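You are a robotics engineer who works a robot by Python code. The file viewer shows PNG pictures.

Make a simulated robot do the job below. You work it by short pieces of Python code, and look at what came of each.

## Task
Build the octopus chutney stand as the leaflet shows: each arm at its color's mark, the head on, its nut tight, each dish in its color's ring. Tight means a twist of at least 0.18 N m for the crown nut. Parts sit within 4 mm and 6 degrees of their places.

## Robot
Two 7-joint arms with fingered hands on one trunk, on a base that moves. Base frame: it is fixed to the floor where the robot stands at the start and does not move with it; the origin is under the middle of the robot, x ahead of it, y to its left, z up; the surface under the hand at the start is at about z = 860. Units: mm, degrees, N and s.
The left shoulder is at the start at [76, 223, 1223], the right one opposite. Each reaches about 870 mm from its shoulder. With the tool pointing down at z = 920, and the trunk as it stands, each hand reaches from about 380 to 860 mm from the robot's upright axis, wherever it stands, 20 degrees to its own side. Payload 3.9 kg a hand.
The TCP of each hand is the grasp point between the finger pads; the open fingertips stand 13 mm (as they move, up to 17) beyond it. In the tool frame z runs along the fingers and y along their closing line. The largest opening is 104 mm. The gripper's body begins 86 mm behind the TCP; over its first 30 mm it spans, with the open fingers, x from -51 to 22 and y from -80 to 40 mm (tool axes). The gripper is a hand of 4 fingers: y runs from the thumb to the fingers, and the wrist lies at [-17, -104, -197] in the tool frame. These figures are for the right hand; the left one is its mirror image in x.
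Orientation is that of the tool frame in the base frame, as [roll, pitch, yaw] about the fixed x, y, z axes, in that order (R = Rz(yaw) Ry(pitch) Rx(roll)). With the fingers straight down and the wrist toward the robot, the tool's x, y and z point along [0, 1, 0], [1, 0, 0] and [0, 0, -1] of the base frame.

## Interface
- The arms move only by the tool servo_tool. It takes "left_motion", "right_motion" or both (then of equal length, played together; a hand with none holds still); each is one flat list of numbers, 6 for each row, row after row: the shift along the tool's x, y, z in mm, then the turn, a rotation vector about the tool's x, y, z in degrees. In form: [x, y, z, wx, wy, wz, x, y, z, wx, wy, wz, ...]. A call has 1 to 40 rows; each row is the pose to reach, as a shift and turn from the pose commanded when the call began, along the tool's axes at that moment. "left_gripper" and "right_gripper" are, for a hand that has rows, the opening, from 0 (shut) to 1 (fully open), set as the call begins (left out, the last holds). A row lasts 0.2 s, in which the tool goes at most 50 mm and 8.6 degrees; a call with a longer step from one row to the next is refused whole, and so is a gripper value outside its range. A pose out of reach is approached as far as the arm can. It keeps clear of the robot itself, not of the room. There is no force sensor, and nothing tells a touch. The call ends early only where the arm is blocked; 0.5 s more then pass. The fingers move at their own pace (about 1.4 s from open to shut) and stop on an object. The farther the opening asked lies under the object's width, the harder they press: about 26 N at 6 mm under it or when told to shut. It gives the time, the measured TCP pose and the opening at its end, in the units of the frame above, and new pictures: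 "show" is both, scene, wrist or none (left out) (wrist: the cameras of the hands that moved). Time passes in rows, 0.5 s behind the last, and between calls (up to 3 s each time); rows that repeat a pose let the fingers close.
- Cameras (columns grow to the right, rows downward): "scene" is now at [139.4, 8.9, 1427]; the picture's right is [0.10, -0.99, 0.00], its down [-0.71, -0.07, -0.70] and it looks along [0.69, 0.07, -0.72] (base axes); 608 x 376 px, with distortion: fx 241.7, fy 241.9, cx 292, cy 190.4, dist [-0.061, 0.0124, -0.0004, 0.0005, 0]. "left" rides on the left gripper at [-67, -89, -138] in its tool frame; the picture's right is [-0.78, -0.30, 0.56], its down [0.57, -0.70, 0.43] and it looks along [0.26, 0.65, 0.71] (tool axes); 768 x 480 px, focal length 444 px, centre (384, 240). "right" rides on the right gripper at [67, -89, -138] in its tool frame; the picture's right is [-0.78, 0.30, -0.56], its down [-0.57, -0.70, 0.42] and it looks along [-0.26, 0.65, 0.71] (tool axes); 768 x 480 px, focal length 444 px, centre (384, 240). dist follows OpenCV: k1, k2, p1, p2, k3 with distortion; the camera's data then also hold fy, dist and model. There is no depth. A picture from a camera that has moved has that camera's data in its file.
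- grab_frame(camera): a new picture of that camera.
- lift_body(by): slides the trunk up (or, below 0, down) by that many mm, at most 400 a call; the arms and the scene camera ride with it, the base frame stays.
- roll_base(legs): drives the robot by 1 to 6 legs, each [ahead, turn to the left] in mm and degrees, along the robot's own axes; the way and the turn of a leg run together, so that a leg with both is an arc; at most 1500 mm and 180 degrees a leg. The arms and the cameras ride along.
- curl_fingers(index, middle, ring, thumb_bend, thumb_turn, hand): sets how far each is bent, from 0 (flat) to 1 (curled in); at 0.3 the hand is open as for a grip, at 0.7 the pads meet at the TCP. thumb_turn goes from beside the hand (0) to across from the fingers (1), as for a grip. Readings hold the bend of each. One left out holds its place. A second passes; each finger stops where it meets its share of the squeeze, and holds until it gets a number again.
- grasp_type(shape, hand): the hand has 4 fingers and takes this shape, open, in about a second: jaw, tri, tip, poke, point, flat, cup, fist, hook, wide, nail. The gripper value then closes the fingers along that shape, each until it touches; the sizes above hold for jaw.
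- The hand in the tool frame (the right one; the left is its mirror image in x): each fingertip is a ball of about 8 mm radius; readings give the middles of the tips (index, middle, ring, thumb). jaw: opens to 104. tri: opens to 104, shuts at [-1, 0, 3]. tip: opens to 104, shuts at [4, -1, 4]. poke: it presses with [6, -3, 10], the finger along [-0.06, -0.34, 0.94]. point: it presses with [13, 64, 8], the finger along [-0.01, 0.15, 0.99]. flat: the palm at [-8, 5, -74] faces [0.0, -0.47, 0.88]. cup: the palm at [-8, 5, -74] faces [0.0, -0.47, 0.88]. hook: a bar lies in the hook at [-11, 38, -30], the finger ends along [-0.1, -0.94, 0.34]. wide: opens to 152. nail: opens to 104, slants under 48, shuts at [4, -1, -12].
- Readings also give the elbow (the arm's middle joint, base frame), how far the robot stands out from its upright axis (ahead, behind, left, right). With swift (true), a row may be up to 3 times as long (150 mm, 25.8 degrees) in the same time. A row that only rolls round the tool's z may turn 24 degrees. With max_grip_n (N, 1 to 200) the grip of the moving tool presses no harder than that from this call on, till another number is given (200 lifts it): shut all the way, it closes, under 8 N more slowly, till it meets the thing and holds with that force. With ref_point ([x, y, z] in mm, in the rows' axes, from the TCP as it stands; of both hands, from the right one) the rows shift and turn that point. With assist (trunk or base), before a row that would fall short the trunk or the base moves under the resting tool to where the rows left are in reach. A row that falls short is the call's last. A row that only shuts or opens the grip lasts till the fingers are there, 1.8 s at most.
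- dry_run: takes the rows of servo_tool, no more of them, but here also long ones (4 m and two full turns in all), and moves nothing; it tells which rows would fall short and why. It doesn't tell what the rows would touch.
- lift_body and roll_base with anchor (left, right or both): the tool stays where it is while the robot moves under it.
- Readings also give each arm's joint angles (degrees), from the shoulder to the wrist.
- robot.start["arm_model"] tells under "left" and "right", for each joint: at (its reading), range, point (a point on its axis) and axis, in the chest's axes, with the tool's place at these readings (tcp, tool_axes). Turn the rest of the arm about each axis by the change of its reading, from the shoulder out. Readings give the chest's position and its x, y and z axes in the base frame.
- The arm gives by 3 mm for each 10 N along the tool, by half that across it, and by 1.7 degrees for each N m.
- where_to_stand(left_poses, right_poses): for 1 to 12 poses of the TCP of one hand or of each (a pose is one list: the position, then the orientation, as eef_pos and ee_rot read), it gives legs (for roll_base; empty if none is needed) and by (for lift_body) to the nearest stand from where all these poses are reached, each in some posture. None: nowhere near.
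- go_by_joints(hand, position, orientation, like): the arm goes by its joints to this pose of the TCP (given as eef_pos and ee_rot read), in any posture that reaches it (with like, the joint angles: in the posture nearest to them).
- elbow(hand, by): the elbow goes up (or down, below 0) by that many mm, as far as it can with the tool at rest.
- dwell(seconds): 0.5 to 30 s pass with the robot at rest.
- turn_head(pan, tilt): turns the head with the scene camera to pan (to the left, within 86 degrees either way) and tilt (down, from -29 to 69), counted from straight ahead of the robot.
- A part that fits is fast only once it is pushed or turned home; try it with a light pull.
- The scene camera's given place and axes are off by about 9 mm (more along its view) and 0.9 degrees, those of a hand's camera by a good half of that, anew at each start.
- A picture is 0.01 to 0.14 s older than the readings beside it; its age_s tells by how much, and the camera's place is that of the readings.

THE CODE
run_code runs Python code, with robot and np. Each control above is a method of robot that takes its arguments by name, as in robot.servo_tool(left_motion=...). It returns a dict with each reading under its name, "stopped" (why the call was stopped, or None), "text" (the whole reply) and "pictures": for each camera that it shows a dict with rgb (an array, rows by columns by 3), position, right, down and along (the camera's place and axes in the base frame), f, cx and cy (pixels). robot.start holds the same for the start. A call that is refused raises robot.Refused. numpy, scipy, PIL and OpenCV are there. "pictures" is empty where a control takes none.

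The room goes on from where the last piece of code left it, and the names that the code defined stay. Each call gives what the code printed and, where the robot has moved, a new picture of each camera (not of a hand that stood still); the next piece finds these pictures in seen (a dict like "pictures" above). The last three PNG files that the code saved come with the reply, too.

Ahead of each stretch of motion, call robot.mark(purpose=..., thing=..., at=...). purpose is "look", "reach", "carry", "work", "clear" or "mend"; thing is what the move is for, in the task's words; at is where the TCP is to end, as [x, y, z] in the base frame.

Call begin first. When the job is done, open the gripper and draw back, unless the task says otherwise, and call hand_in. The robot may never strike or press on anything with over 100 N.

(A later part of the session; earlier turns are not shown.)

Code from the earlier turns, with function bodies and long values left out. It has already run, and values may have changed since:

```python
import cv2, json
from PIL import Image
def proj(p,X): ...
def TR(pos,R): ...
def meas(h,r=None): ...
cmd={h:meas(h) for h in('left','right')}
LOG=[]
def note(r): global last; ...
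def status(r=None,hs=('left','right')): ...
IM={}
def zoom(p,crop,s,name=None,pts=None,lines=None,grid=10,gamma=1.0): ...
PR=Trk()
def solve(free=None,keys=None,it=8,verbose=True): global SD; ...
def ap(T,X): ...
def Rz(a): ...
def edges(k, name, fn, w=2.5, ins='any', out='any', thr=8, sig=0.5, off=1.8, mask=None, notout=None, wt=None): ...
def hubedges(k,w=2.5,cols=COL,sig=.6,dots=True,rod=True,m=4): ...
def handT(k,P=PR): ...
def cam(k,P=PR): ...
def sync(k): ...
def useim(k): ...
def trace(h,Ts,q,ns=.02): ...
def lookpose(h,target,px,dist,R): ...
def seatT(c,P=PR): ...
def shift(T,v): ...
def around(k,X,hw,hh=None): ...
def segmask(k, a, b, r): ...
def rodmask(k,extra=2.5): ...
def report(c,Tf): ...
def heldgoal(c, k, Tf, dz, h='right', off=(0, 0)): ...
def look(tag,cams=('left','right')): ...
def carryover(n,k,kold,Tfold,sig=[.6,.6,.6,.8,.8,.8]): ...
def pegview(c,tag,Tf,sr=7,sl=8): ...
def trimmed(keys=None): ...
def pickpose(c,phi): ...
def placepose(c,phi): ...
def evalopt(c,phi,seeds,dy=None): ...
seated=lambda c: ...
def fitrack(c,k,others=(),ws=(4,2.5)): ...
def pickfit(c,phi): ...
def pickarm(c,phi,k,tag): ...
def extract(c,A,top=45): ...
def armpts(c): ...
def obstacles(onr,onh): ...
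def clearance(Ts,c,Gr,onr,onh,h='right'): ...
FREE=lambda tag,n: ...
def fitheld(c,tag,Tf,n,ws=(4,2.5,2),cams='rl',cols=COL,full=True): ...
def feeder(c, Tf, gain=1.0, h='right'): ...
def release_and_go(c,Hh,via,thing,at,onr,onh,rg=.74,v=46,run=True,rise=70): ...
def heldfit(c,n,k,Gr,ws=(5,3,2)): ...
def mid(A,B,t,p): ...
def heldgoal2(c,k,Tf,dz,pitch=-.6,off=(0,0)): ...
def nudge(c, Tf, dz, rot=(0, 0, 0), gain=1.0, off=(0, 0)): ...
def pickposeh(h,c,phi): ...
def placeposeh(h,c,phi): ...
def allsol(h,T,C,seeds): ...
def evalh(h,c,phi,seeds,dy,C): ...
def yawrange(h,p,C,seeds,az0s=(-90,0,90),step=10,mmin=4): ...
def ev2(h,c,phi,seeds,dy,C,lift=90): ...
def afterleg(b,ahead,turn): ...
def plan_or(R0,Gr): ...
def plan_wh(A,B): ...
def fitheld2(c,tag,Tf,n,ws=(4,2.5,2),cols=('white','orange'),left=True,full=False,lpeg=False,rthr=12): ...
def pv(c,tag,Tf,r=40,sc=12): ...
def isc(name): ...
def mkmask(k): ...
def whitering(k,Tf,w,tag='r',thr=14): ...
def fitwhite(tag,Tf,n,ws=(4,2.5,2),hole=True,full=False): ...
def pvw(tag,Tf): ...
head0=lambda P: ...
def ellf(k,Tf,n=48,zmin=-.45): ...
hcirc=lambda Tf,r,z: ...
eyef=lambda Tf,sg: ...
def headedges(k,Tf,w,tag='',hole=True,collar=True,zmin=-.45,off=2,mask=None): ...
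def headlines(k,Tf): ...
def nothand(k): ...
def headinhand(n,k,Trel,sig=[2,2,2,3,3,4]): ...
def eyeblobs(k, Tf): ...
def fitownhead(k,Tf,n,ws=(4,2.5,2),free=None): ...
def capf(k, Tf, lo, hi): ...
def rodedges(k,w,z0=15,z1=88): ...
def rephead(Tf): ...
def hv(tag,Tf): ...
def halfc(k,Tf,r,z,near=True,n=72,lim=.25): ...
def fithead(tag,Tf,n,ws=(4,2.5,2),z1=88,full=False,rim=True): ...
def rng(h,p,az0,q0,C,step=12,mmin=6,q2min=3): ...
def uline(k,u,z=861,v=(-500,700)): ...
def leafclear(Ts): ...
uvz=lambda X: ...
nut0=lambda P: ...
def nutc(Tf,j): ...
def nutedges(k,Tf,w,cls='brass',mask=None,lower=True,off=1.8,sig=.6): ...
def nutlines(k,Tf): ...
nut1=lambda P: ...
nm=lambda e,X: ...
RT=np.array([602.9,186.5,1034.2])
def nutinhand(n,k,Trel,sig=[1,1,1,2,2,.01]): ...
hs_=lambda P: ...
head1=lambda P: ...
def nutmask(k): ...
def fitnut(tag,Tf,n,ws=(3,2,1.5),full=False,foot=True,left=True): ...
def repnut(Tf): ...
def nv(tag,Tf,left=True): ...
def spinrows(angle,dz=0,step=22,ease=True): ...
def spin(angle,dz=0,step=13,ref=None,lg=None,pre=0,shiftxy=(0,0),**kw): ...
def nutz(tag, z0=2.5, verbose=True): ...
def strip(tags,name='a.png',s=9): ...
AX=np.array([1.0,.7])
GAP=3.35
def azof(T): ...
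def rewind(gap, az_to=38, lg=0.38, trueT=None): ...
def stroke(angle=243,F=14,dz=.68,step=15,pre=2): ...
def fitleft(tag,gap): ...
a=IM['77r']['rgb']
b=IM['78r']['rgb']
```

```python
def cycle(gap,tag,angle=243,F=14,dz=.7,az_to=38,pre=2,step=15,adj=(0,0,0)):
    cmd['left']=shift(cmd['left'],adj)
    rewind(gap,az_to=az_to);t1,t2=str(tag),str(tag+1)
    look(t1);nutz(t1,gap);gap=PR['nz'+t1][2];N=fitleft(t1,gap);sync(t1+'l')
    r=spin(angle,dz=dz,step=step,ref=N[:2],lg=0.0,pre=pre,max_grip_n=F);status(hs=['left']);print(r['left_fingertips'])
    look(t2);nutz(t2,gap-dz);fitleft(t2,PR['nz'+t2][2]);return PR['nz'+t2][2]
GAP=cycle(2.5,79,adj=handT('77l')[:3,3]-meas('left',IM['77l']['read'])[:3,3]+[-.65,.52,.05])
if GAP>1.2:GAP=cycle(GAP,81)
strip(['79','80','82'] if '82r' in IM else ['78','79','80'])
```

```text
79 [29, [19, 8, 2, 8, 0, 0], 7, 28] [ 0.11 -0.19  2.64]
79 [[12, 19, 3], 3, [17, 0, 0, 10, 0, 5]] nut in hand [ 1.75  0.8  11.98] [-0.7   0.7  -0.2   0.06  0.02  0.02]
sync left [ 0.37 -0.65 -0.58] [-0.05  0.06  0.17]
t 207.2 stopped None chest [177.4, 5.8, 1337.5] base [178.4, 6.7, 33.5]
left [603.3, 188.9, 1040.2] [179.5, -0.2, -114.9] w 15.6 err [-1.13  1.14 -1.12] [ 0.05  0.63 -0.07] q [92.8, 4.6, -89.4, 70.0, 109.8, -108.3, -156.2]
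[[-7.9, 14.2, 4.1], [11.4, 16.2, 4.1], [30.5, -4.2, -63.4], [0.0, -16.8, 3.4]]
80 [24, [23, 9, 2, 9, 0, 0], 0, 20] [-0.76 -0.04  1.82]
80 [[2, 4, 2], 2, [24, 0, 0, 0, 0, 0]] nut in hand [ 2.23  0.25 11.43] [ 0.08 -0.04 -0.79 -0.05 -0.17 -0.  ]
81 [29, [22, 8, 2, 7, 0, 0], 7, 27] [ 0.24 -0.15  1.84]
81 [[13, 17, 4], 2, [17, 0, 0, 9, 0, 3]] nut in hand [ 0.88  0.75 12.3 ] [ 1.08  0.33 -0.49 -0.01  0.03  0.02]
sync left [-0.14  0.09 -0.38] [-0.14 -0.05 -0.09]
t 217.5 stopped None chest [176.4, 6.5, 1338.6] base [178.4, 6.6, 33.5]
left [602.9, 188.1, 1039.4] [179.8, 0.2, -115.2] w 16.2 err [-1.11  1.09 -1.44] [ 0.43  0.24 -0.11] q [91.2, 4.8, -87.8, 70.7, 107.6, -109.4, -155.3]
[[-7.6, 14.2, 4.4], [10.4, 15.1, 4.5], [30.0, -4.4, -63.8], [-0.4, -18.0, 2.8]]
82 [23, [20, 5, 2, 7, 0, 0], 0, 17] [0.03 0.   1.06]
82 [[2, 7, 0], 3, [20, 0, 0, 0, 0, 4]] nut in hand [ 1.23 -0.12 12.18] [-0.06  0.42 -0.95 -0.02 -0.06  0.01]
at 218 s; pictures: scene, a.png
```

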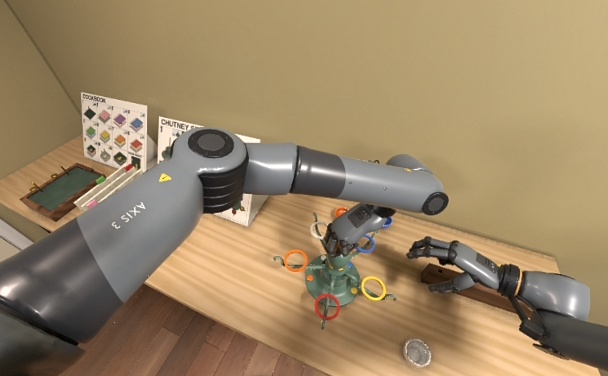

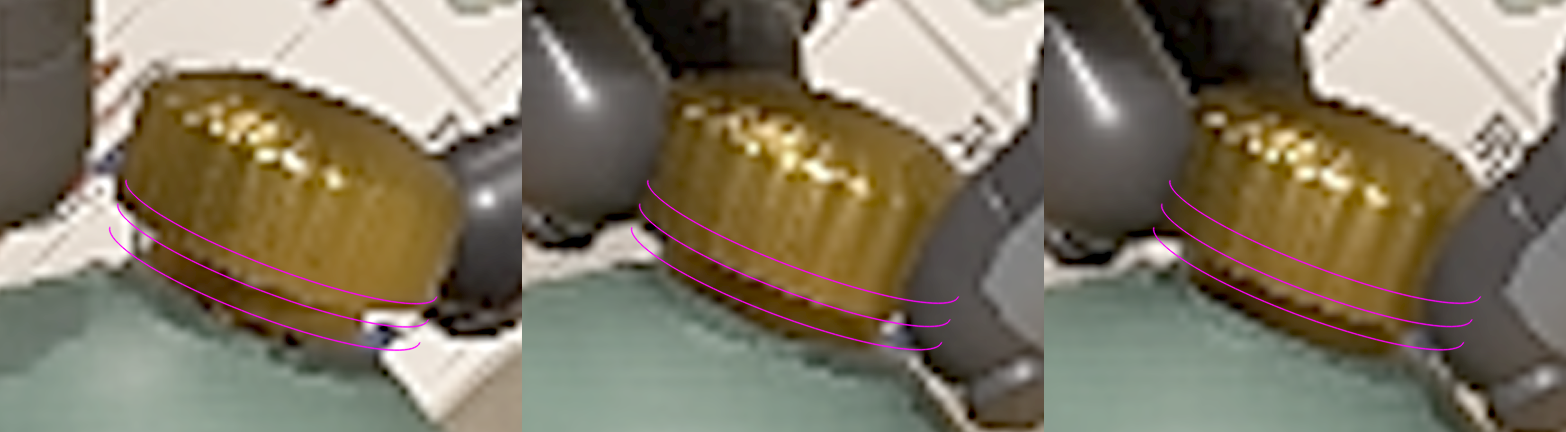

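```python
def eyepos(k):
    im=IM[k]['rgb'];hsv=cv2.cvtColor(im,cv2.COLOR_RGB2HSV).astype(int);M=((hsv[...,0]>=18)&(hsv[...,0]<34)&(hsv[...,1]>100)&(hsv[...,2]>90)).astype(np.uint8)
    M=cv2.morphologyEx(M,cv2.MORPH_CLOSE,np.ones((5,5)));n,lab,st,ce=cv2.connectedComponentsWithStats(M)
    q=proj(cam(k),eyef(head1,1)(PR))[0];d=np.linalg.norm(ce[1:]-q,axis=1)+1e3*(st[1:,4]<40);return (ce[1+d.argmin()]-q).round(2)
print([(t,eyepos(t+'r')) for t in('68','72','77','80','82')])
GAP=cycle(GAP,83,angle=150,dz=.43);print(eyepos('84r'));strip(['82','83','84'])
```

```text
[('68', array([-1.95, -6.6 ])), ('72', array([-1.96, -5.74])), ('77', array([ 0.46, -1.42])), ('80', array([ 0.41, -1.58])), ('82', array([ 0.18, -1.41]))]
83 [28, [20, 9, 2, 7, 0, 0], 8, 29] [ 0.32 -0.12  1.01]
83 [[12, 19, 2], 3, [17, 0, 0, 9, 0, 6]] nut in hand [ 1.84  0.74 13.07] [ 0.85  0.29 -0.38 -0.    0.02  0.02]
sync left [ 0.5  -0.64  0.32] [-0.04  0.2  -0.3 ]
t 227.0 stopped None chest [176.4, 5.7, 1336.8] base [178.4, 6.7, 33.5]
left [600.8, 187.7, 1042.0] [179.7, -0.1, -22.2] w 18.2 err [-0.77 -0.22  0.96] [-0.12 -0.04  0.1 ] q [82.8, 28.5, -80.9, 85.3, 124.7, -72.2, -82.2]
[[-8.2, 16.1, 3.9], [11.8, 15.6, 3.9], [30.7, -4.1, -64.9], [-0.5, -18.6, 2.8]]
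84 [24, [23, 8, 2, 8, 0, 0], 6, 20] [0.7  0.11 1.22]
84 [[2, 10, 0], 6, [20, 6, 0, 4, 0, 0]] nut in hand [ 2.43  0.5  13.01] [-0.58 -0.4   0.59  0.04 -0.11  0.  ]
[ 0.55 -1.66]
at 227 s; pictures: scene, left, a.png
```

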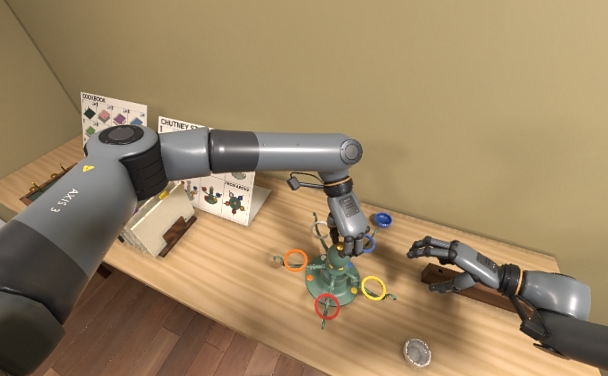

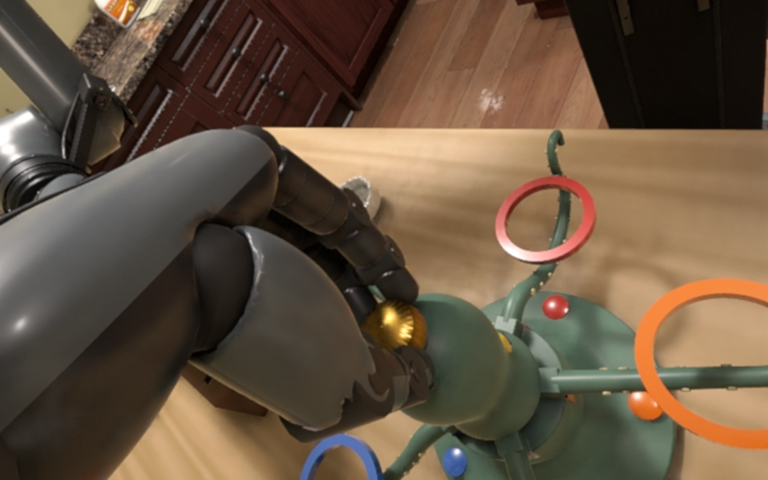

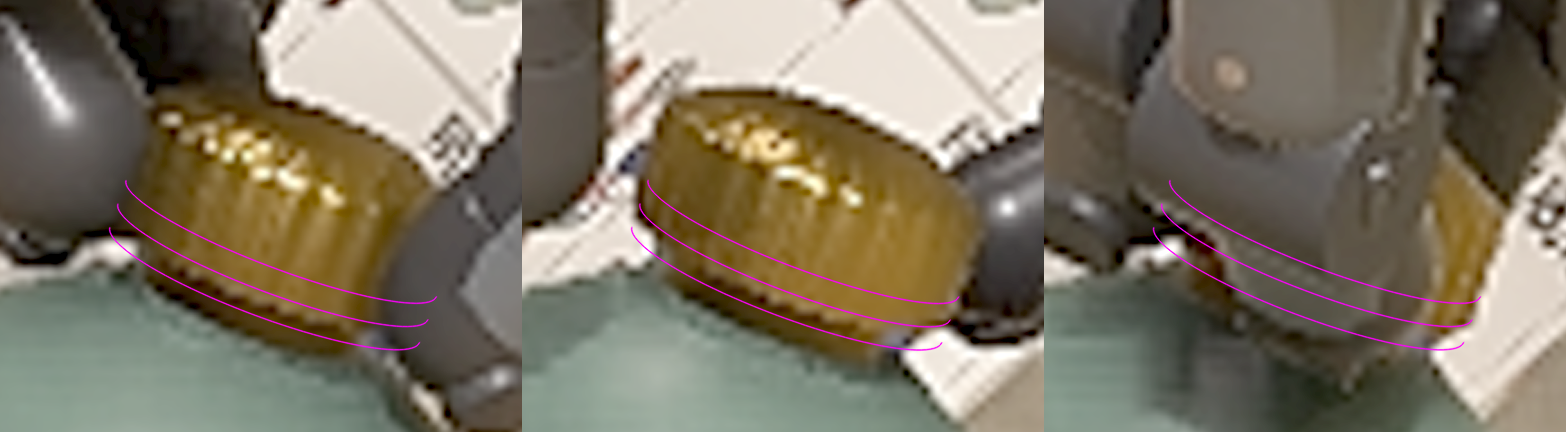

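```python
import inspect
status()
```

```text
t 227.0 stopped None chest [176.4, 5.7, 1336.8] base [178.4, 6.7, 33.5]
left [600.8, 187.7, 1042.0] [179.7, -0.1, -22.2] w 18.2 err [-0.77 -0.22  0.96] [-0.12 -0.04  0.1 ] q [82.8, 28.5, -80.9, 85.3, 124.7, -72.2, -82.2]
right [676.5, 7.6, 1025.0] [143.5, -16.0, 177.9] w 78.5 err [ 1.1 -0.5 -1. ] [-0.1   0.    0.13] q [20.9, 101.9, -76.3, 116.1, 32.6, 44.9, 39.4]
at 227 s; pictures: none, as the robot has not moved
```

```python
robot.mark(purpose='work',thing='crown nut',at=[601,188,1041])
r=spin(93,dz=.27,step=15,ref=(1.9,.7));status(hs=['left']);print(r['left_fingertips'])
look('85');nutz('85',.4);fitleft('85',PR['nz85'][2]);print(eyepos('85r'))
strip(['81','83','85'])
```

```text
t 229.3 stopped None chest [177.7, 6.4, 1337.4] base [178.4, 6.7, 33.5]
left [603.7, 189.8, 1040.2] [179.7, 0.0, -115.3] w 20.0 err [-0.81  1.83 -0.57] [ 0.33  0.21 -0.  ] q [92.7, 4.9, -89.4, 70.5, 109.5, -108.1, -156.0]
[[-7.6, 14.8, 3.6], [9.9, 15.9, 2.9], [30.7, -4.1, -64.9], [0.0, -18.9, 2.6]]
85 [24, [22, 9, 2, 9, 0, 0], 0, 23] [0.51 0.02 0.52]
85 [[4, 8, 0], 2, [22, 0, 0, 0, 0, 3]] nut in hand [ 2.36  0.21 12.76] [ 0.14  0.36 -0.65 -0.02 -0.09  0.01]
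[-0.22 -1.38]
at 229 s; pictures: scene, left, a.png
```

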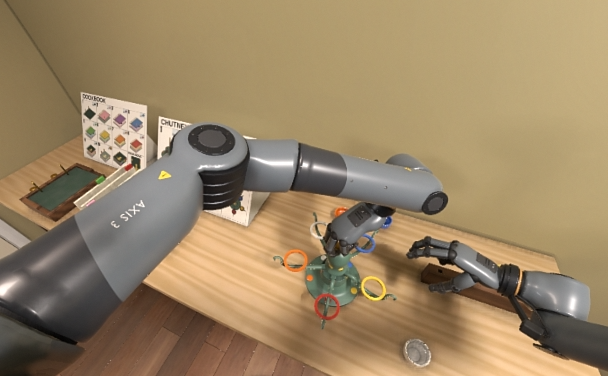

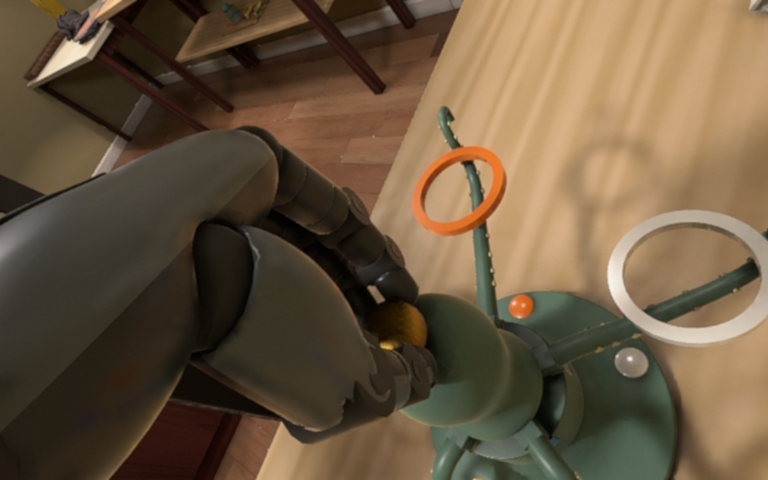

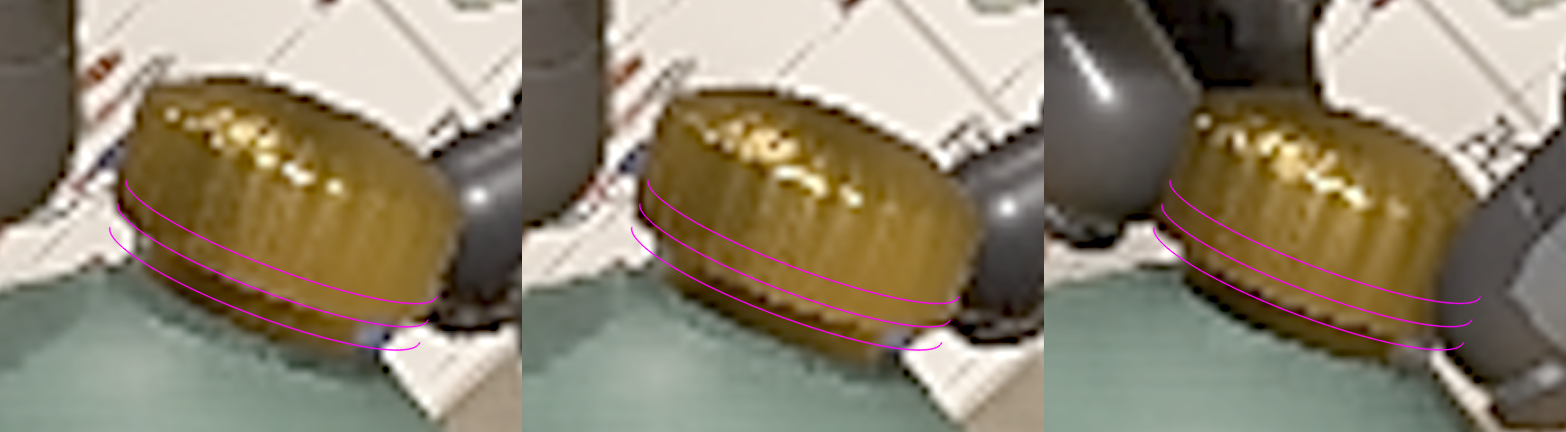

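```python
for r in LOG[-16:]:
    print(r['time_s'],r['left_eef_pos'],r['left_ee_rot'],r['left_gripper_width'],r['left_fingertips'][:2],r['left_fingertips'][3])
ims=[]
for t in['78','80','82','85']:
    k=t+'l';im=IM[k]['rgb'][250:400,330:480];im=cv2.resize(im,None,fx=3,fy=3,interpolation=cv2.INTER_CUBIC);ims.append((255*(im/255.)**.6).astype(np.uint8))
Image.fromarray(np.hstack(ims)).save('b.png')
strip(['80','82','85'])
```

```text
175.2 [781.4, 489.1, 924.9] [179.9, 0.0, 142.2] 17.8 [[-7.8, 16.9, 4.2], [10.8, 16.4, 3.1]] [0.0, -16.9, 3.2]
177.8 [780.3, 488.9, 1054.2] [-180.0, 0.0, 142.1] 17.8 [[-7.8, 16.9, 4.2], [10.8, 16.4, 3.1]] [0.0, -16.9, 3.2]
180.1 [602.5, 185.3, 1057.7] [179.9, 0.0, 120.2] 17.6 [[-8.1, 16.0, 3.3], [10.8, 16.4, 3.1]] [-1.1, -18.4, 2.7]
181.5 [602.8, 184.3, 1047.6] [-180.0, 0.1, 120.2] 17.6 [[-8.1, 16.0, 3.3], [10.8, 16.4, 3.1]] [-0.7, -18.3, 2.9]
181.9 [603.1, 185.0, 1046.7] [179.9, 0.1, 120.2] 17.5 [[-8.1, 16.0, 3.3], [10.8, 16.4, 3.1]] [-0.7, -18.3, 2.9]
186.3 [605.1, 188.5, 1045.2] [179.9, -0.2, -115.1] 18.0 [[-8.1, 16.0, 3.3], [10.8, 16.4, 3.1]] [-1.6, -17.6, 2.5]
187.0 [604.7, 187.7, 1047.7] [179.9, -0.1, -115.0] 15.8 [[-8.5, 15.2, 4.4], [10.2, 15.7, 4.2]] [-1.6, -17.6, 2.5]
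191.7 [602.4, 185.8, 1043.5] [179.8, -0.1, 128.3] 40.2 [[-9.2, 28.3, 4.5], [10.7, 27.9, 4.0]] [-0.2, -29.1, 1.9]
197.2 [602.9, 187.0, 1042.6] [179.4, -0.1, -115.6] 16.8 [[-7.8, 14.7, 3.6], [11.2, 14.6, 3.7]] [0.1, -19.3, 2.0]
201.7 [601.9, 186.1, 1042.2] [179.9, 0.1, 128.3] 40.0 [[-8.8, 27.7, 3.6], [10.3, 28.7, 4.3]] [-0.1, -27.4, 2.6]
207.2 [603.3, 188.9, 1040.2] [179.5, -0.2, -114.9] 15.6 [[-7.9, 14.2, 4.1], [11.4, 16.2, 4.1]] [0.0, -16.8, 3.4]
212.0 [602.5, 185.4, 1041.2] [180.0, 0.2, 128.0] 38.7 [[-9.1, 26.5, 4.5], [10.5, 27.1, 4.1]] [0.2, -29.2, 3.5]
217.5 [602.9, 188.1, 1039.4] [179.8, 0.2, -115.2] 16.2 [[-7.6, 14.2, 4.4], [10.4, 15.1, 4.5]] [-0.4, -18.0, 2.8]
222.6 [603.4, 184.5, 1041.0] [-179.8, 0.1, 127.8] 39.0 [[-9.0, 27.1, 5.1], [11.0, 28.4, 4.4]] [0.9, -29.4, 3.1]
227.0 [600.8, 187.7, 1042.0] [179.7, -0.1, -22.2] 18.2 [[-8.2, 16.1, 3.9], [11.8, 15.6, 3.9]] [-0.5, -18.6, 2.8]
229.3 [603.7, 189.8, 1040.2] [179.7, 0.0, -115.3] 20.0 [[-7.6, 14.8, 3.6], [9.9, 15.9, 2.9]] [0.0, -18.9, 2.6]
at 229 s; pictures: b.png, a.png
```

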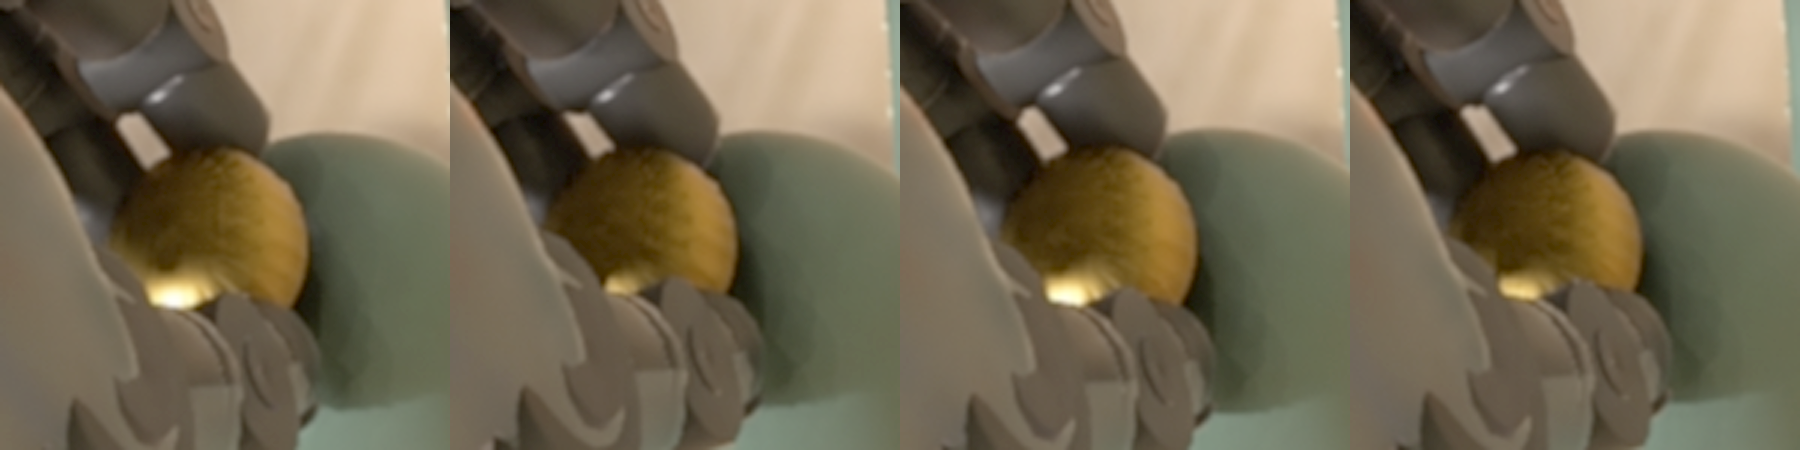

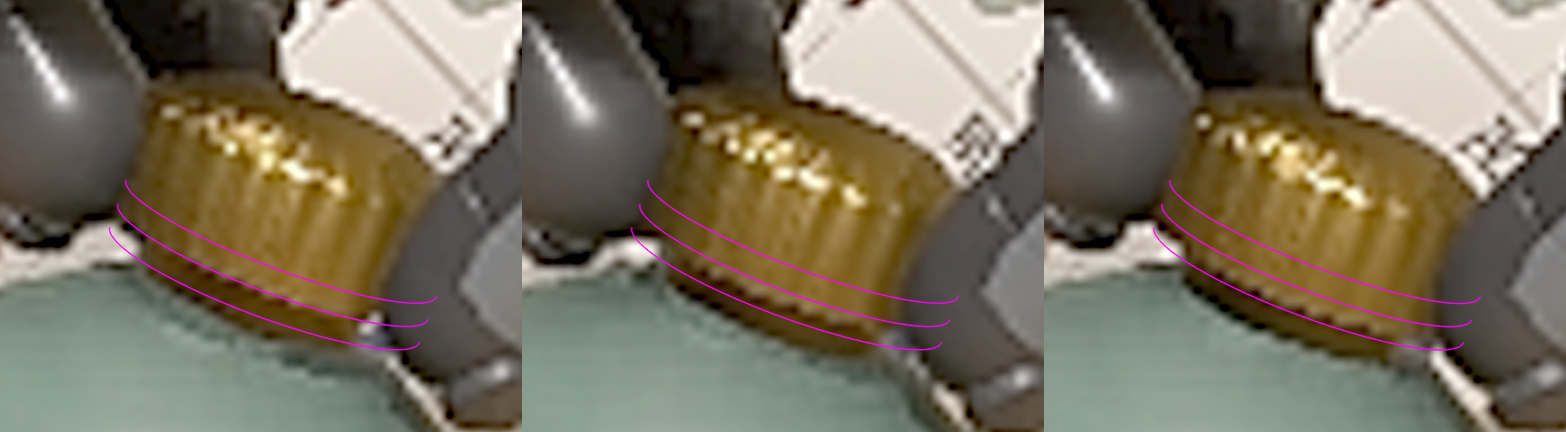

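```python
from scipy.ndimage import map_coordinates
def prof(tag,a0=250,a1=310):
    k=tag+'r';im=IM[k]['rgb'].astype(float).sum(2);c=cam(k);zs=np.arange(-3,18,.05);out=[]
    H=head1(PR)[:3,3]
    for z in zs:
        th=np.radians(np.linspace(a0,a1,40));P=np.c_[H[0]+PR['nutg'][0]*np.cos(th),H[1]+PR['nutg'][0]*np.sin(th),np.full(40,H[2]+z)]
        q=proj(c,P);out.append(map_coordinates(im,[q[:,1],q[:,0]],order=3,prefilter=False).mean())
    return zs,np.array(out)
import matplotlib
```

```text
Traceback (most recent call last):
  File "code173", line 9, in <module>
    import matplotlib
ModuleNotFoundError: No module named 'matplotlib'
at 229 s; pictures: none, as the robot has not moved
```

```python
img=np.full((700,1300,3),255,np.uint8)
cols_=[(255,0,0),(0,150,0),(0,0,255),(200,0,200),(0,0,0),(200,150,0),(0,180,180)]
for t,c_ in zip(['78','80','82','85','79','81','83'],cols_):
    zs,p=prof(t,255,295);P=np.c_[(zs+3)*60,700-p*1.4]
    cv2.polylines(img,[(P*16).astype(np.int32)],False,c_,1,cv2.LINE_AA,4)
    g=np.gradient(p,zs);m=(zs>-2)&(zs<6);i=np.argmax(g*m);j=np.argmin(np.where(m,p,1e9))
    w=np.clip(g*m-.5*g[i],0,None);print(t,'edge',(w@zs/w.sum()).round(2),'min',zs[j].round(2),PR['e_'+t+'r'].round(2))
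for z in range(-3,18):cv2.line(img,((z+3)*60,680),((z+3)*60,700),(0,0,0));cv2.putText(img,str(z),((z+3)*60,675),0,.5,(0,0,0))
Image.fromarray(img).save('a.png');print(PR['nutg'])
```

```text
78 edge 5.78 min 4.2 [-0.46  0.45 -0.33 -0.09  0.    0.08]
80 edge 5.42 min 4.3 [ 0.61  0.57 -0.03 -0.05  0.07  0.01]
82 edge 4.54 min 2.5 [ 0.53 -0.09 -0.37 -0.01  0.08  0.01]
85 edge 4.06 min 2.1 [ 0.34 -0.38 -0.02  0.01  0.03 -0.01]
79 edge 5.8 min 2.8 [-0.15  0.16  0.18  0.04 -0.06  0.01]
81 edge 5.32 min 4.4 [ 0.79  0.3  -0.09  0.01  0.02 -0.04]
83 edge 4.55 min 2.45 [ 0.58  0.13 -0.07  0.01  0.01 -0.03]
[12.74  3.51 13.16]
at 229 s; pictures: a.png
```

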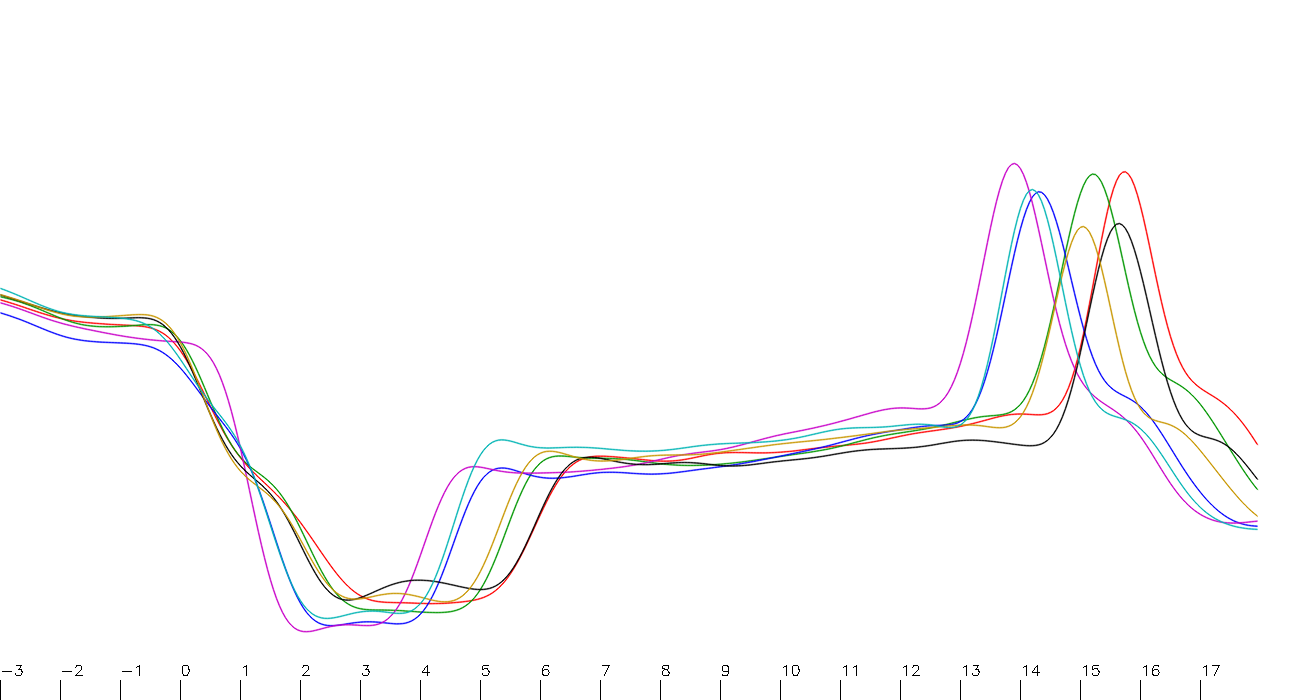

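```python
def nuttop(tag,gap,z=15.,s=16):
    k=tag+'l';c=cam(k);H=head1(PR)[:3,3]+[0,0,gap];Th=handT(k)
    g=np.linspace(-16,16,32*s);X,Y=np.meshgrid(g,g);rr=np.hypot(X,Y)
    Z=np.interp(rr,[0,6,10,12.7,16],[z+1.5,z+1,z-.3,z-2,z-9])
    ex=Th[:3,0]*[1,1,0];ey=Th[:3,1]*[1,1,0]
    P=H+X[...,None]*ex+Y[...,None]*ey+Z[...,None]*np.array([0,0,1.])
    q=proj(c,P.reshape(-1,3)).reshape(*X.shape,2).astype(np.float32)
    return cv2.remap(IM[k]['rgb'],q[...,0],q[...,1],cv2.INTER_CUBIC)
def hp(im):
    g=np.log(im.astype(np.float32).sum(2)+10);h=cv2.GaussianBlur(g,(0,0),3)-cv2.GaussianBlur(g,(0,0),22);return np.clip(128+h*1500,0,255).astype(np.uint8)
A=[nuttop(t,g) for t,g in(('83',1.),('84',.6),('85',.4))]
Image.fromarray(np.vstack([np.hstack([(255*(a/255.)**.6).astype(np.uint8) for a in A]),np.hstack([np.dstack([hp(a)]*3) for a in A])])).save('a.png')
```

```text
at 229 s; pictures: a.png
```

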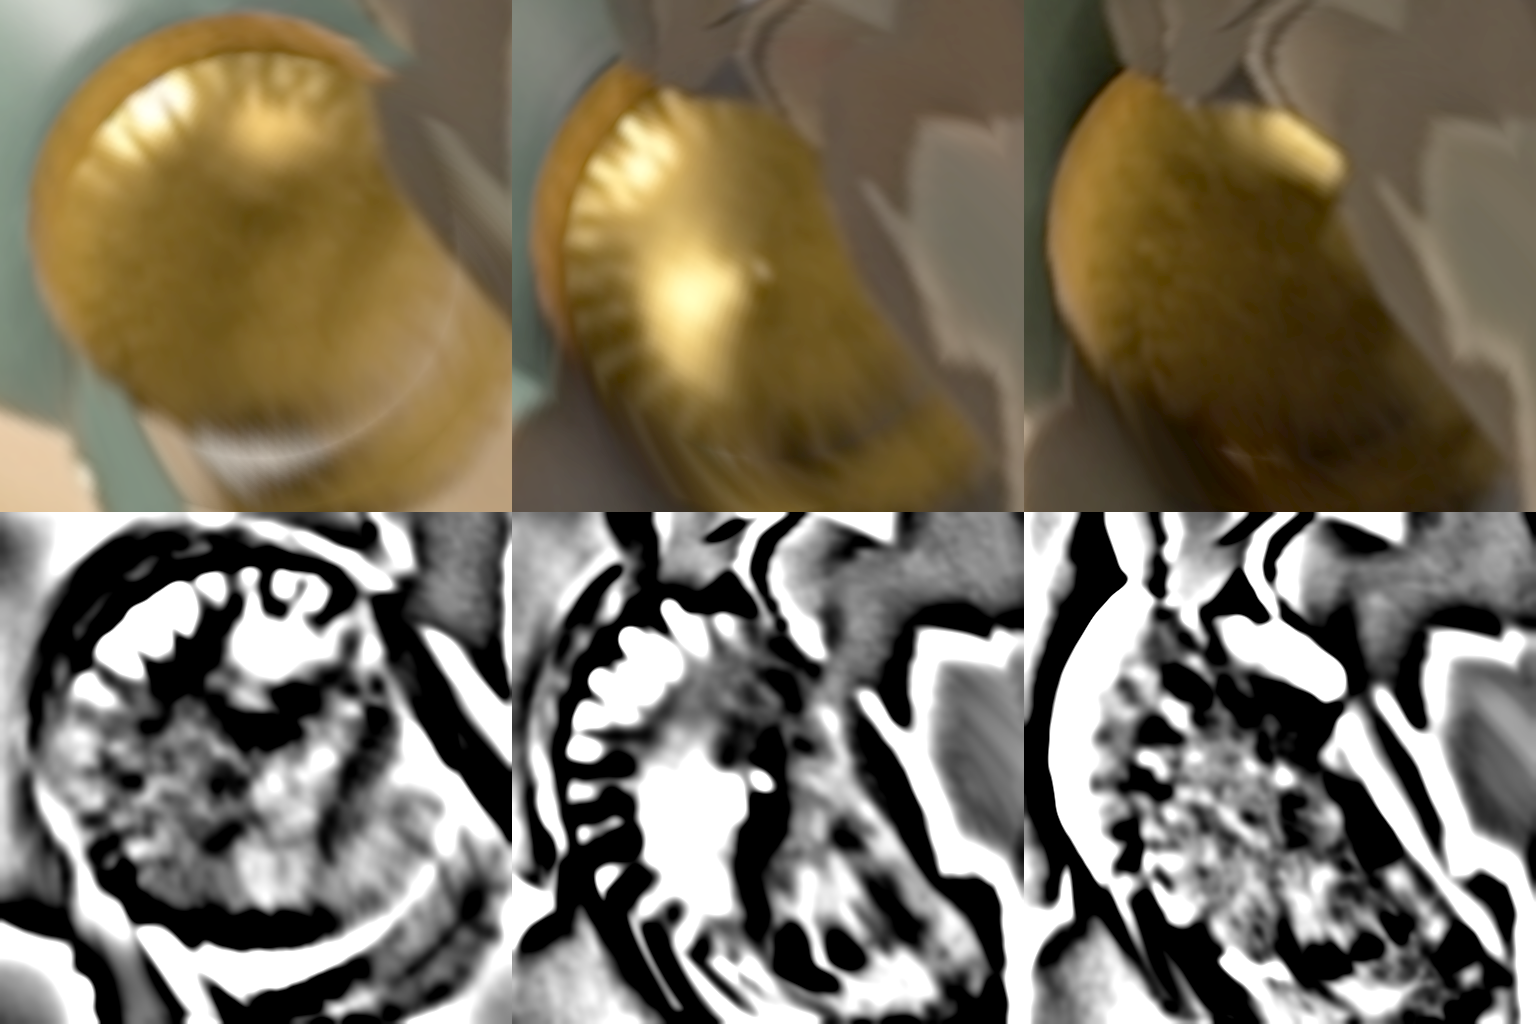

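```python
r=spin(15,dz=.04,step=8,ref=(2.3,.3));status(hs=['left']);print(r['left_fingertips'])
look('86');nutz('86',.4);fitleft('86',PR['nz86'][2]);print(eyepos('86r'))
def unroll(tag,a0=225,a1=345,z0=-1,z1=16,s=8):
    k=tag+'r';c=cam(k);H=head1(PR)[:3,3];th=np.radians(np.arange(a0,a1,1/s));zs=np.arange(z1,z0,-.05)
    Th,Z=np.meshgrid(th,zs);P=np.stack([H[0]+12.7*np.cos(Th),H[1]+12.7*np.sin(Th),H[2]+Z],-1)
    q=proj(c,P.reshape(-1,3)).reshape(*Th.shape,2).astype(np.float32)
    im=cv2.remap(IM[k]['rgb'],q[...,0],q[...,1],cv2.INTER_CUBIC);return im
Image.fromarray(np.vstack([(255*(unroll(t)/255.)**.6).astype(np.uint8) for t in('85','86')])).save('b.png')
strip(['85','86'],s=12)
```

```text
t 230.1 stopped None chest [177.6, 5.7, 1335.5] base [178.4, 6.7, 33.5]
left [605.6, 187.6, 1040.2] [179.8, -0.2, -130.1] w 19.7 err [ 0.63  0.02 -0.53] [0.18 0.22 0.2 ] q [94.8, 5.5, -91.9, 76.1, 104.8, -107.2, -166.4]
[[-7.6, 14.8, 3.6], [9.9, 15.9, 2.9], [30.7, -4.1, -64.9], [0.7, -18.3, 2.2]]
86 [20, [21, 8, 2, 8, 0, 0], 0, 22] [-0.27 -0.03  0.55]
86 [[2, 5, 0], 0, [20, 0, 0, 0, 0, 0]] nut in hand [ 2.68  0.34 12.83] [ 0.07  0.91 -0.72 -0.02 -0.09  0.  ]
[-1.92 -5.18]
at 230 s; pictures: scene, left, b.png, a.png
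```

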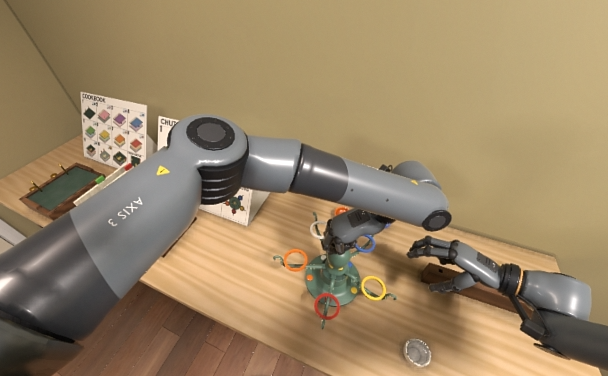

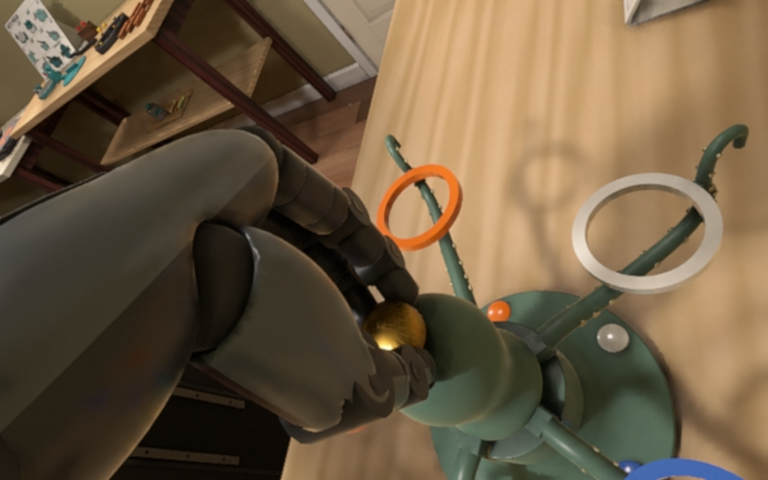

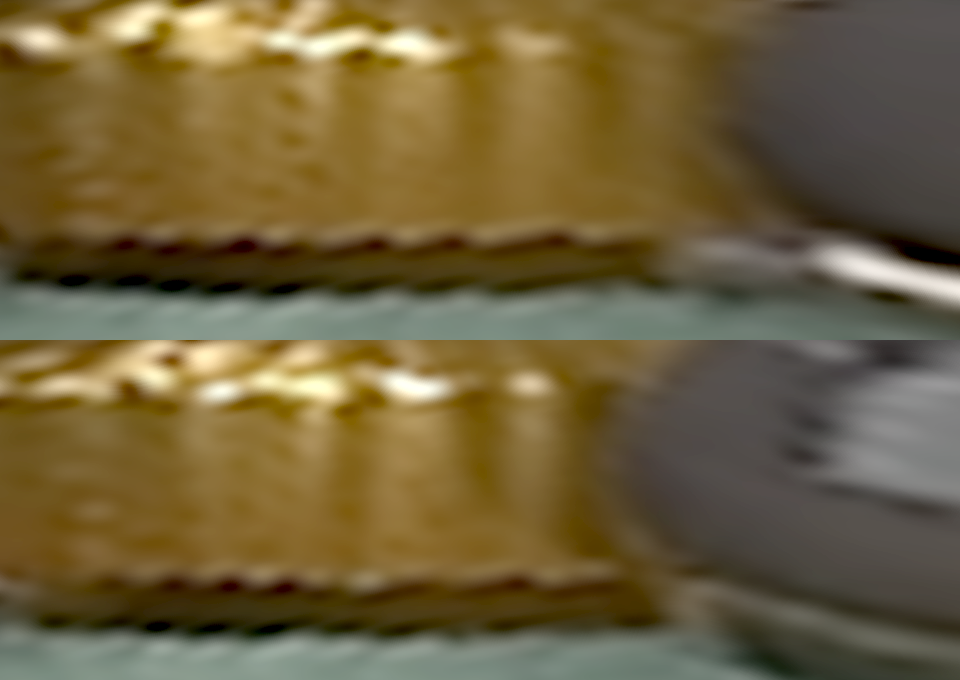

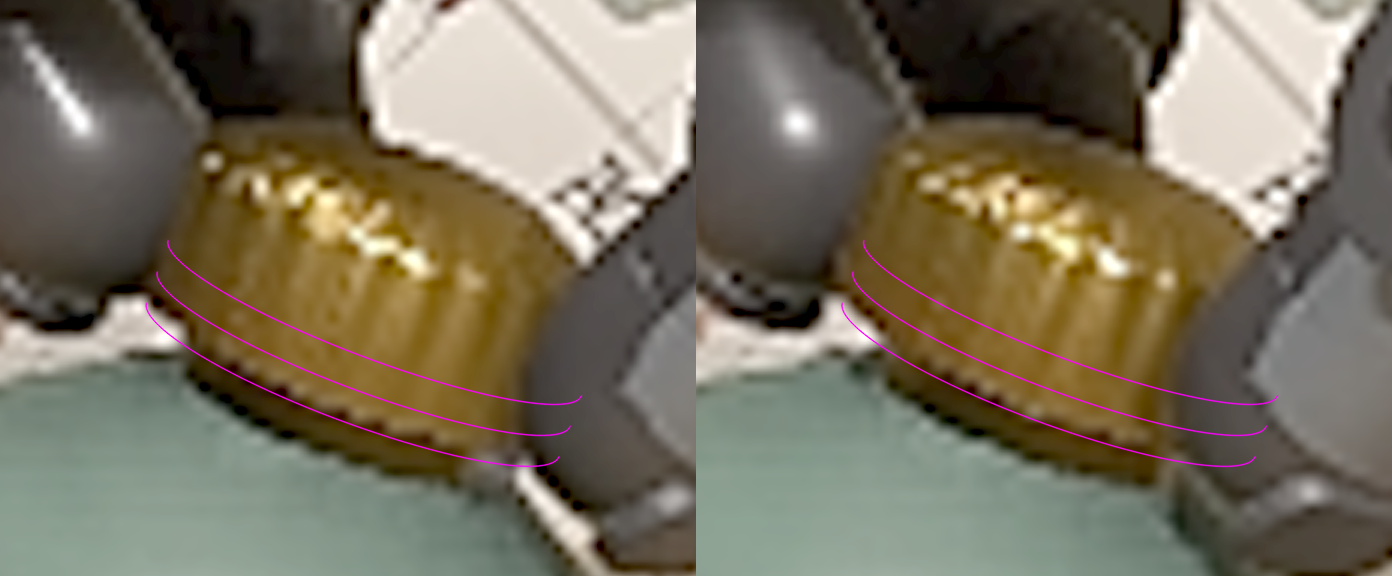

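```python
ims=[]
for t in['83','85','86']:
    im=IM[t+'r']['rgb'][130:290,180:340];ims.append(cv2.resize(im,None,fx=3.6,fy=3.6,interpolation=cv2.INTER_CUBIC))
Image.fromarray(np.hstack(ims)).save('a.png')
d=np.abs(IM['85r']['rgb'].astype(int)-IM['86r']['rgb'].astype(int)).clip(0,63)*4
Image.fromarray(np.vstack([IM['86r']['rgb'],d.astype(np.uint8)])).save('b.png')
```

```text
at 230 s; pictures: a.png, b.png
```

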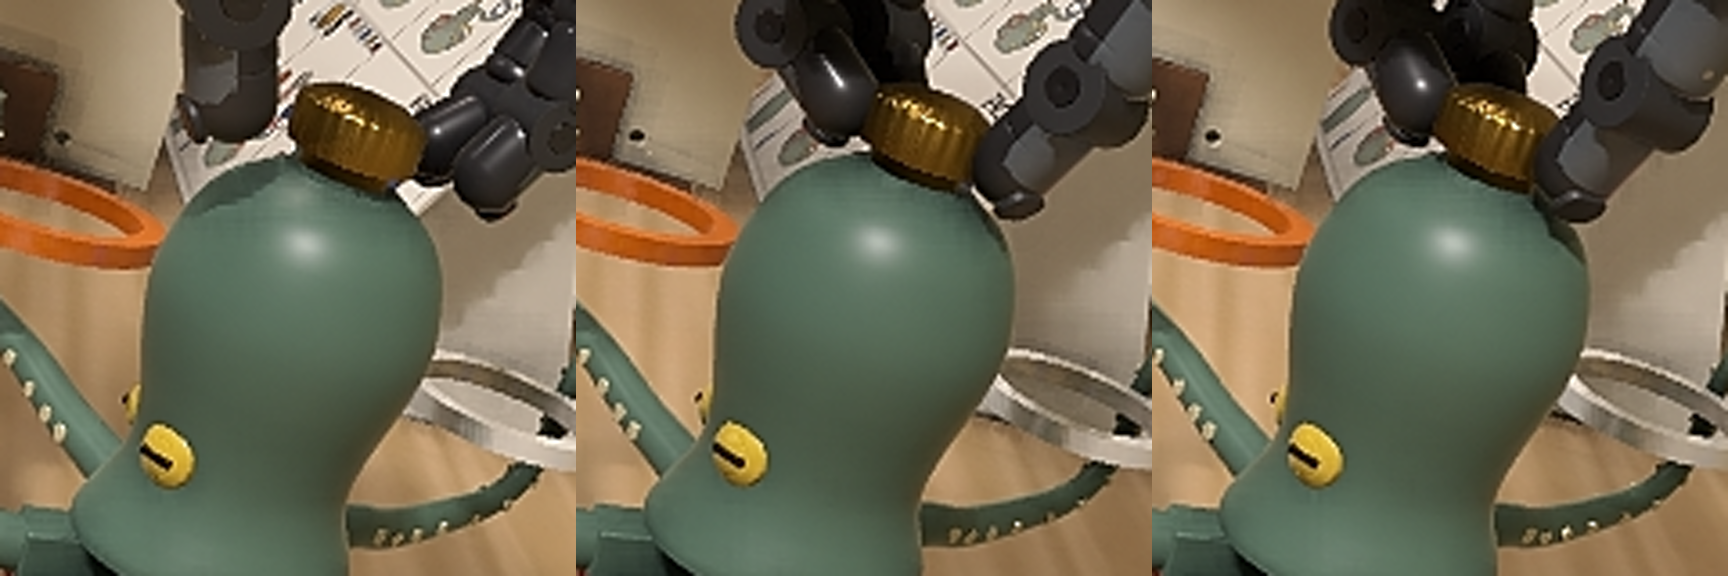

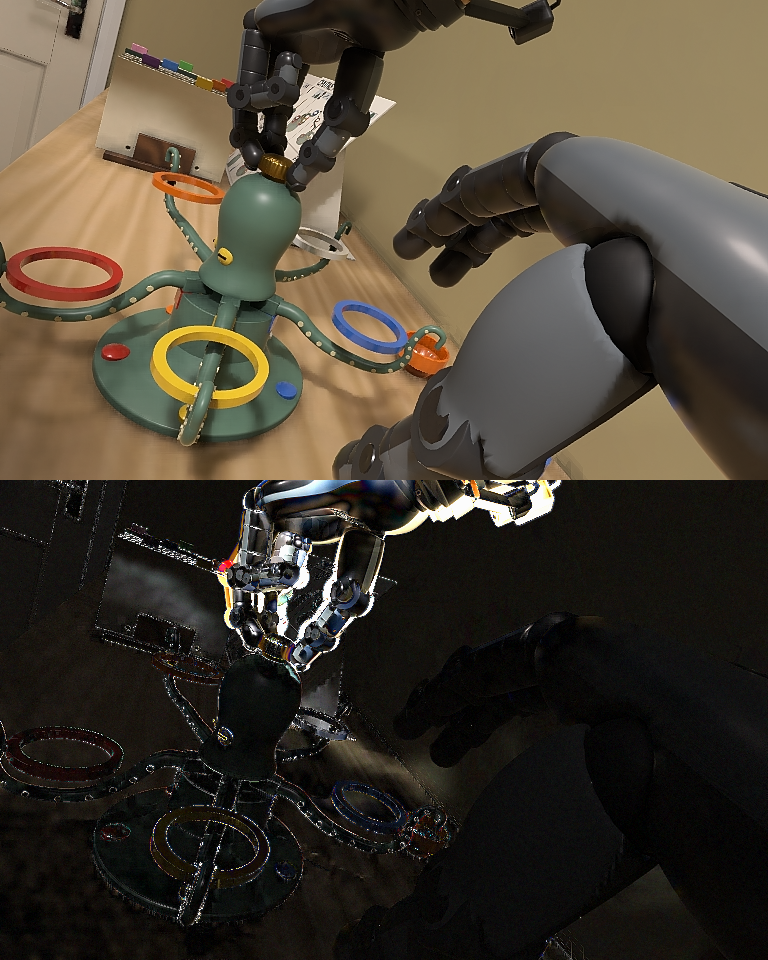

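```python
rewind(.45,az_to=38);look('87');nutz('87',.45);gap=PR['nz87'][2];N87=fitleft('87',gap);sync('87l')
r=spin(100,dz=.25,step=12,ref=N87[:2],lg=0.0,pre=2,max_grip_n=19);status(hs=['left']);print(r['left_fingertips'])
look('88');nutz('88',.3);fitleft('88',.3)
d=np.abs(IM['87r']['rgb'].astype(int)-IM['88r']['rgb'].astype(int)).clip(0,63)*4
Image.fromarray(np.vstack([IM['88r']['rgb'],d.astype(np.uint8)])).save('b.png');strip(['83','87','88'])
```

```text
87 [29, [20, 8, 2, 7, 0, 0], 11, 29] [ 0.16 -0.23  0.75]
87 [[16, 20, 5], 0, [18, 0, 0, 8, 0, 4]] nut in hand [ 0.37  0.52 13.06] [-0.96  0.4  -0.27  0.01  0.01  0.02]
sync left [-0.25  0.6   0.65] [ 0.25 -0.09  0.13]
t 238.8 stopped None chest [177.9, 8.6, 1336.8] base [178.4, 6.6, 33.5]
left [601.8, 187.4, 1040.6] [179.9, 0.1, 28.2] w 17.9 err [-0.61  0.63 -0.35] [-0.19  0.07  0.07] q [85.4, 44.0, -92.1, 111.3, 98.3, -34.5, -18.8]
[[-7.3, 16.7, 4.1], [11.0, 13.9, 3.0], [29.9, -4.3, -65.4], [0.2, -17.2, 2.0]]
88 [20, [21, 9, 2, 8, 0, 0], 4, 19] [-0.22 -0.03  0.4 ]
88 [[5, 11, 0], 7, [22, 3, 6, 0, 0, 0]] nut in hand [-0.05  0.57 11.93] [0.2  0.05 0.62 0.02 0.02 0.01]
at 239 s; pictures: scene, left, b.png, a.png
```

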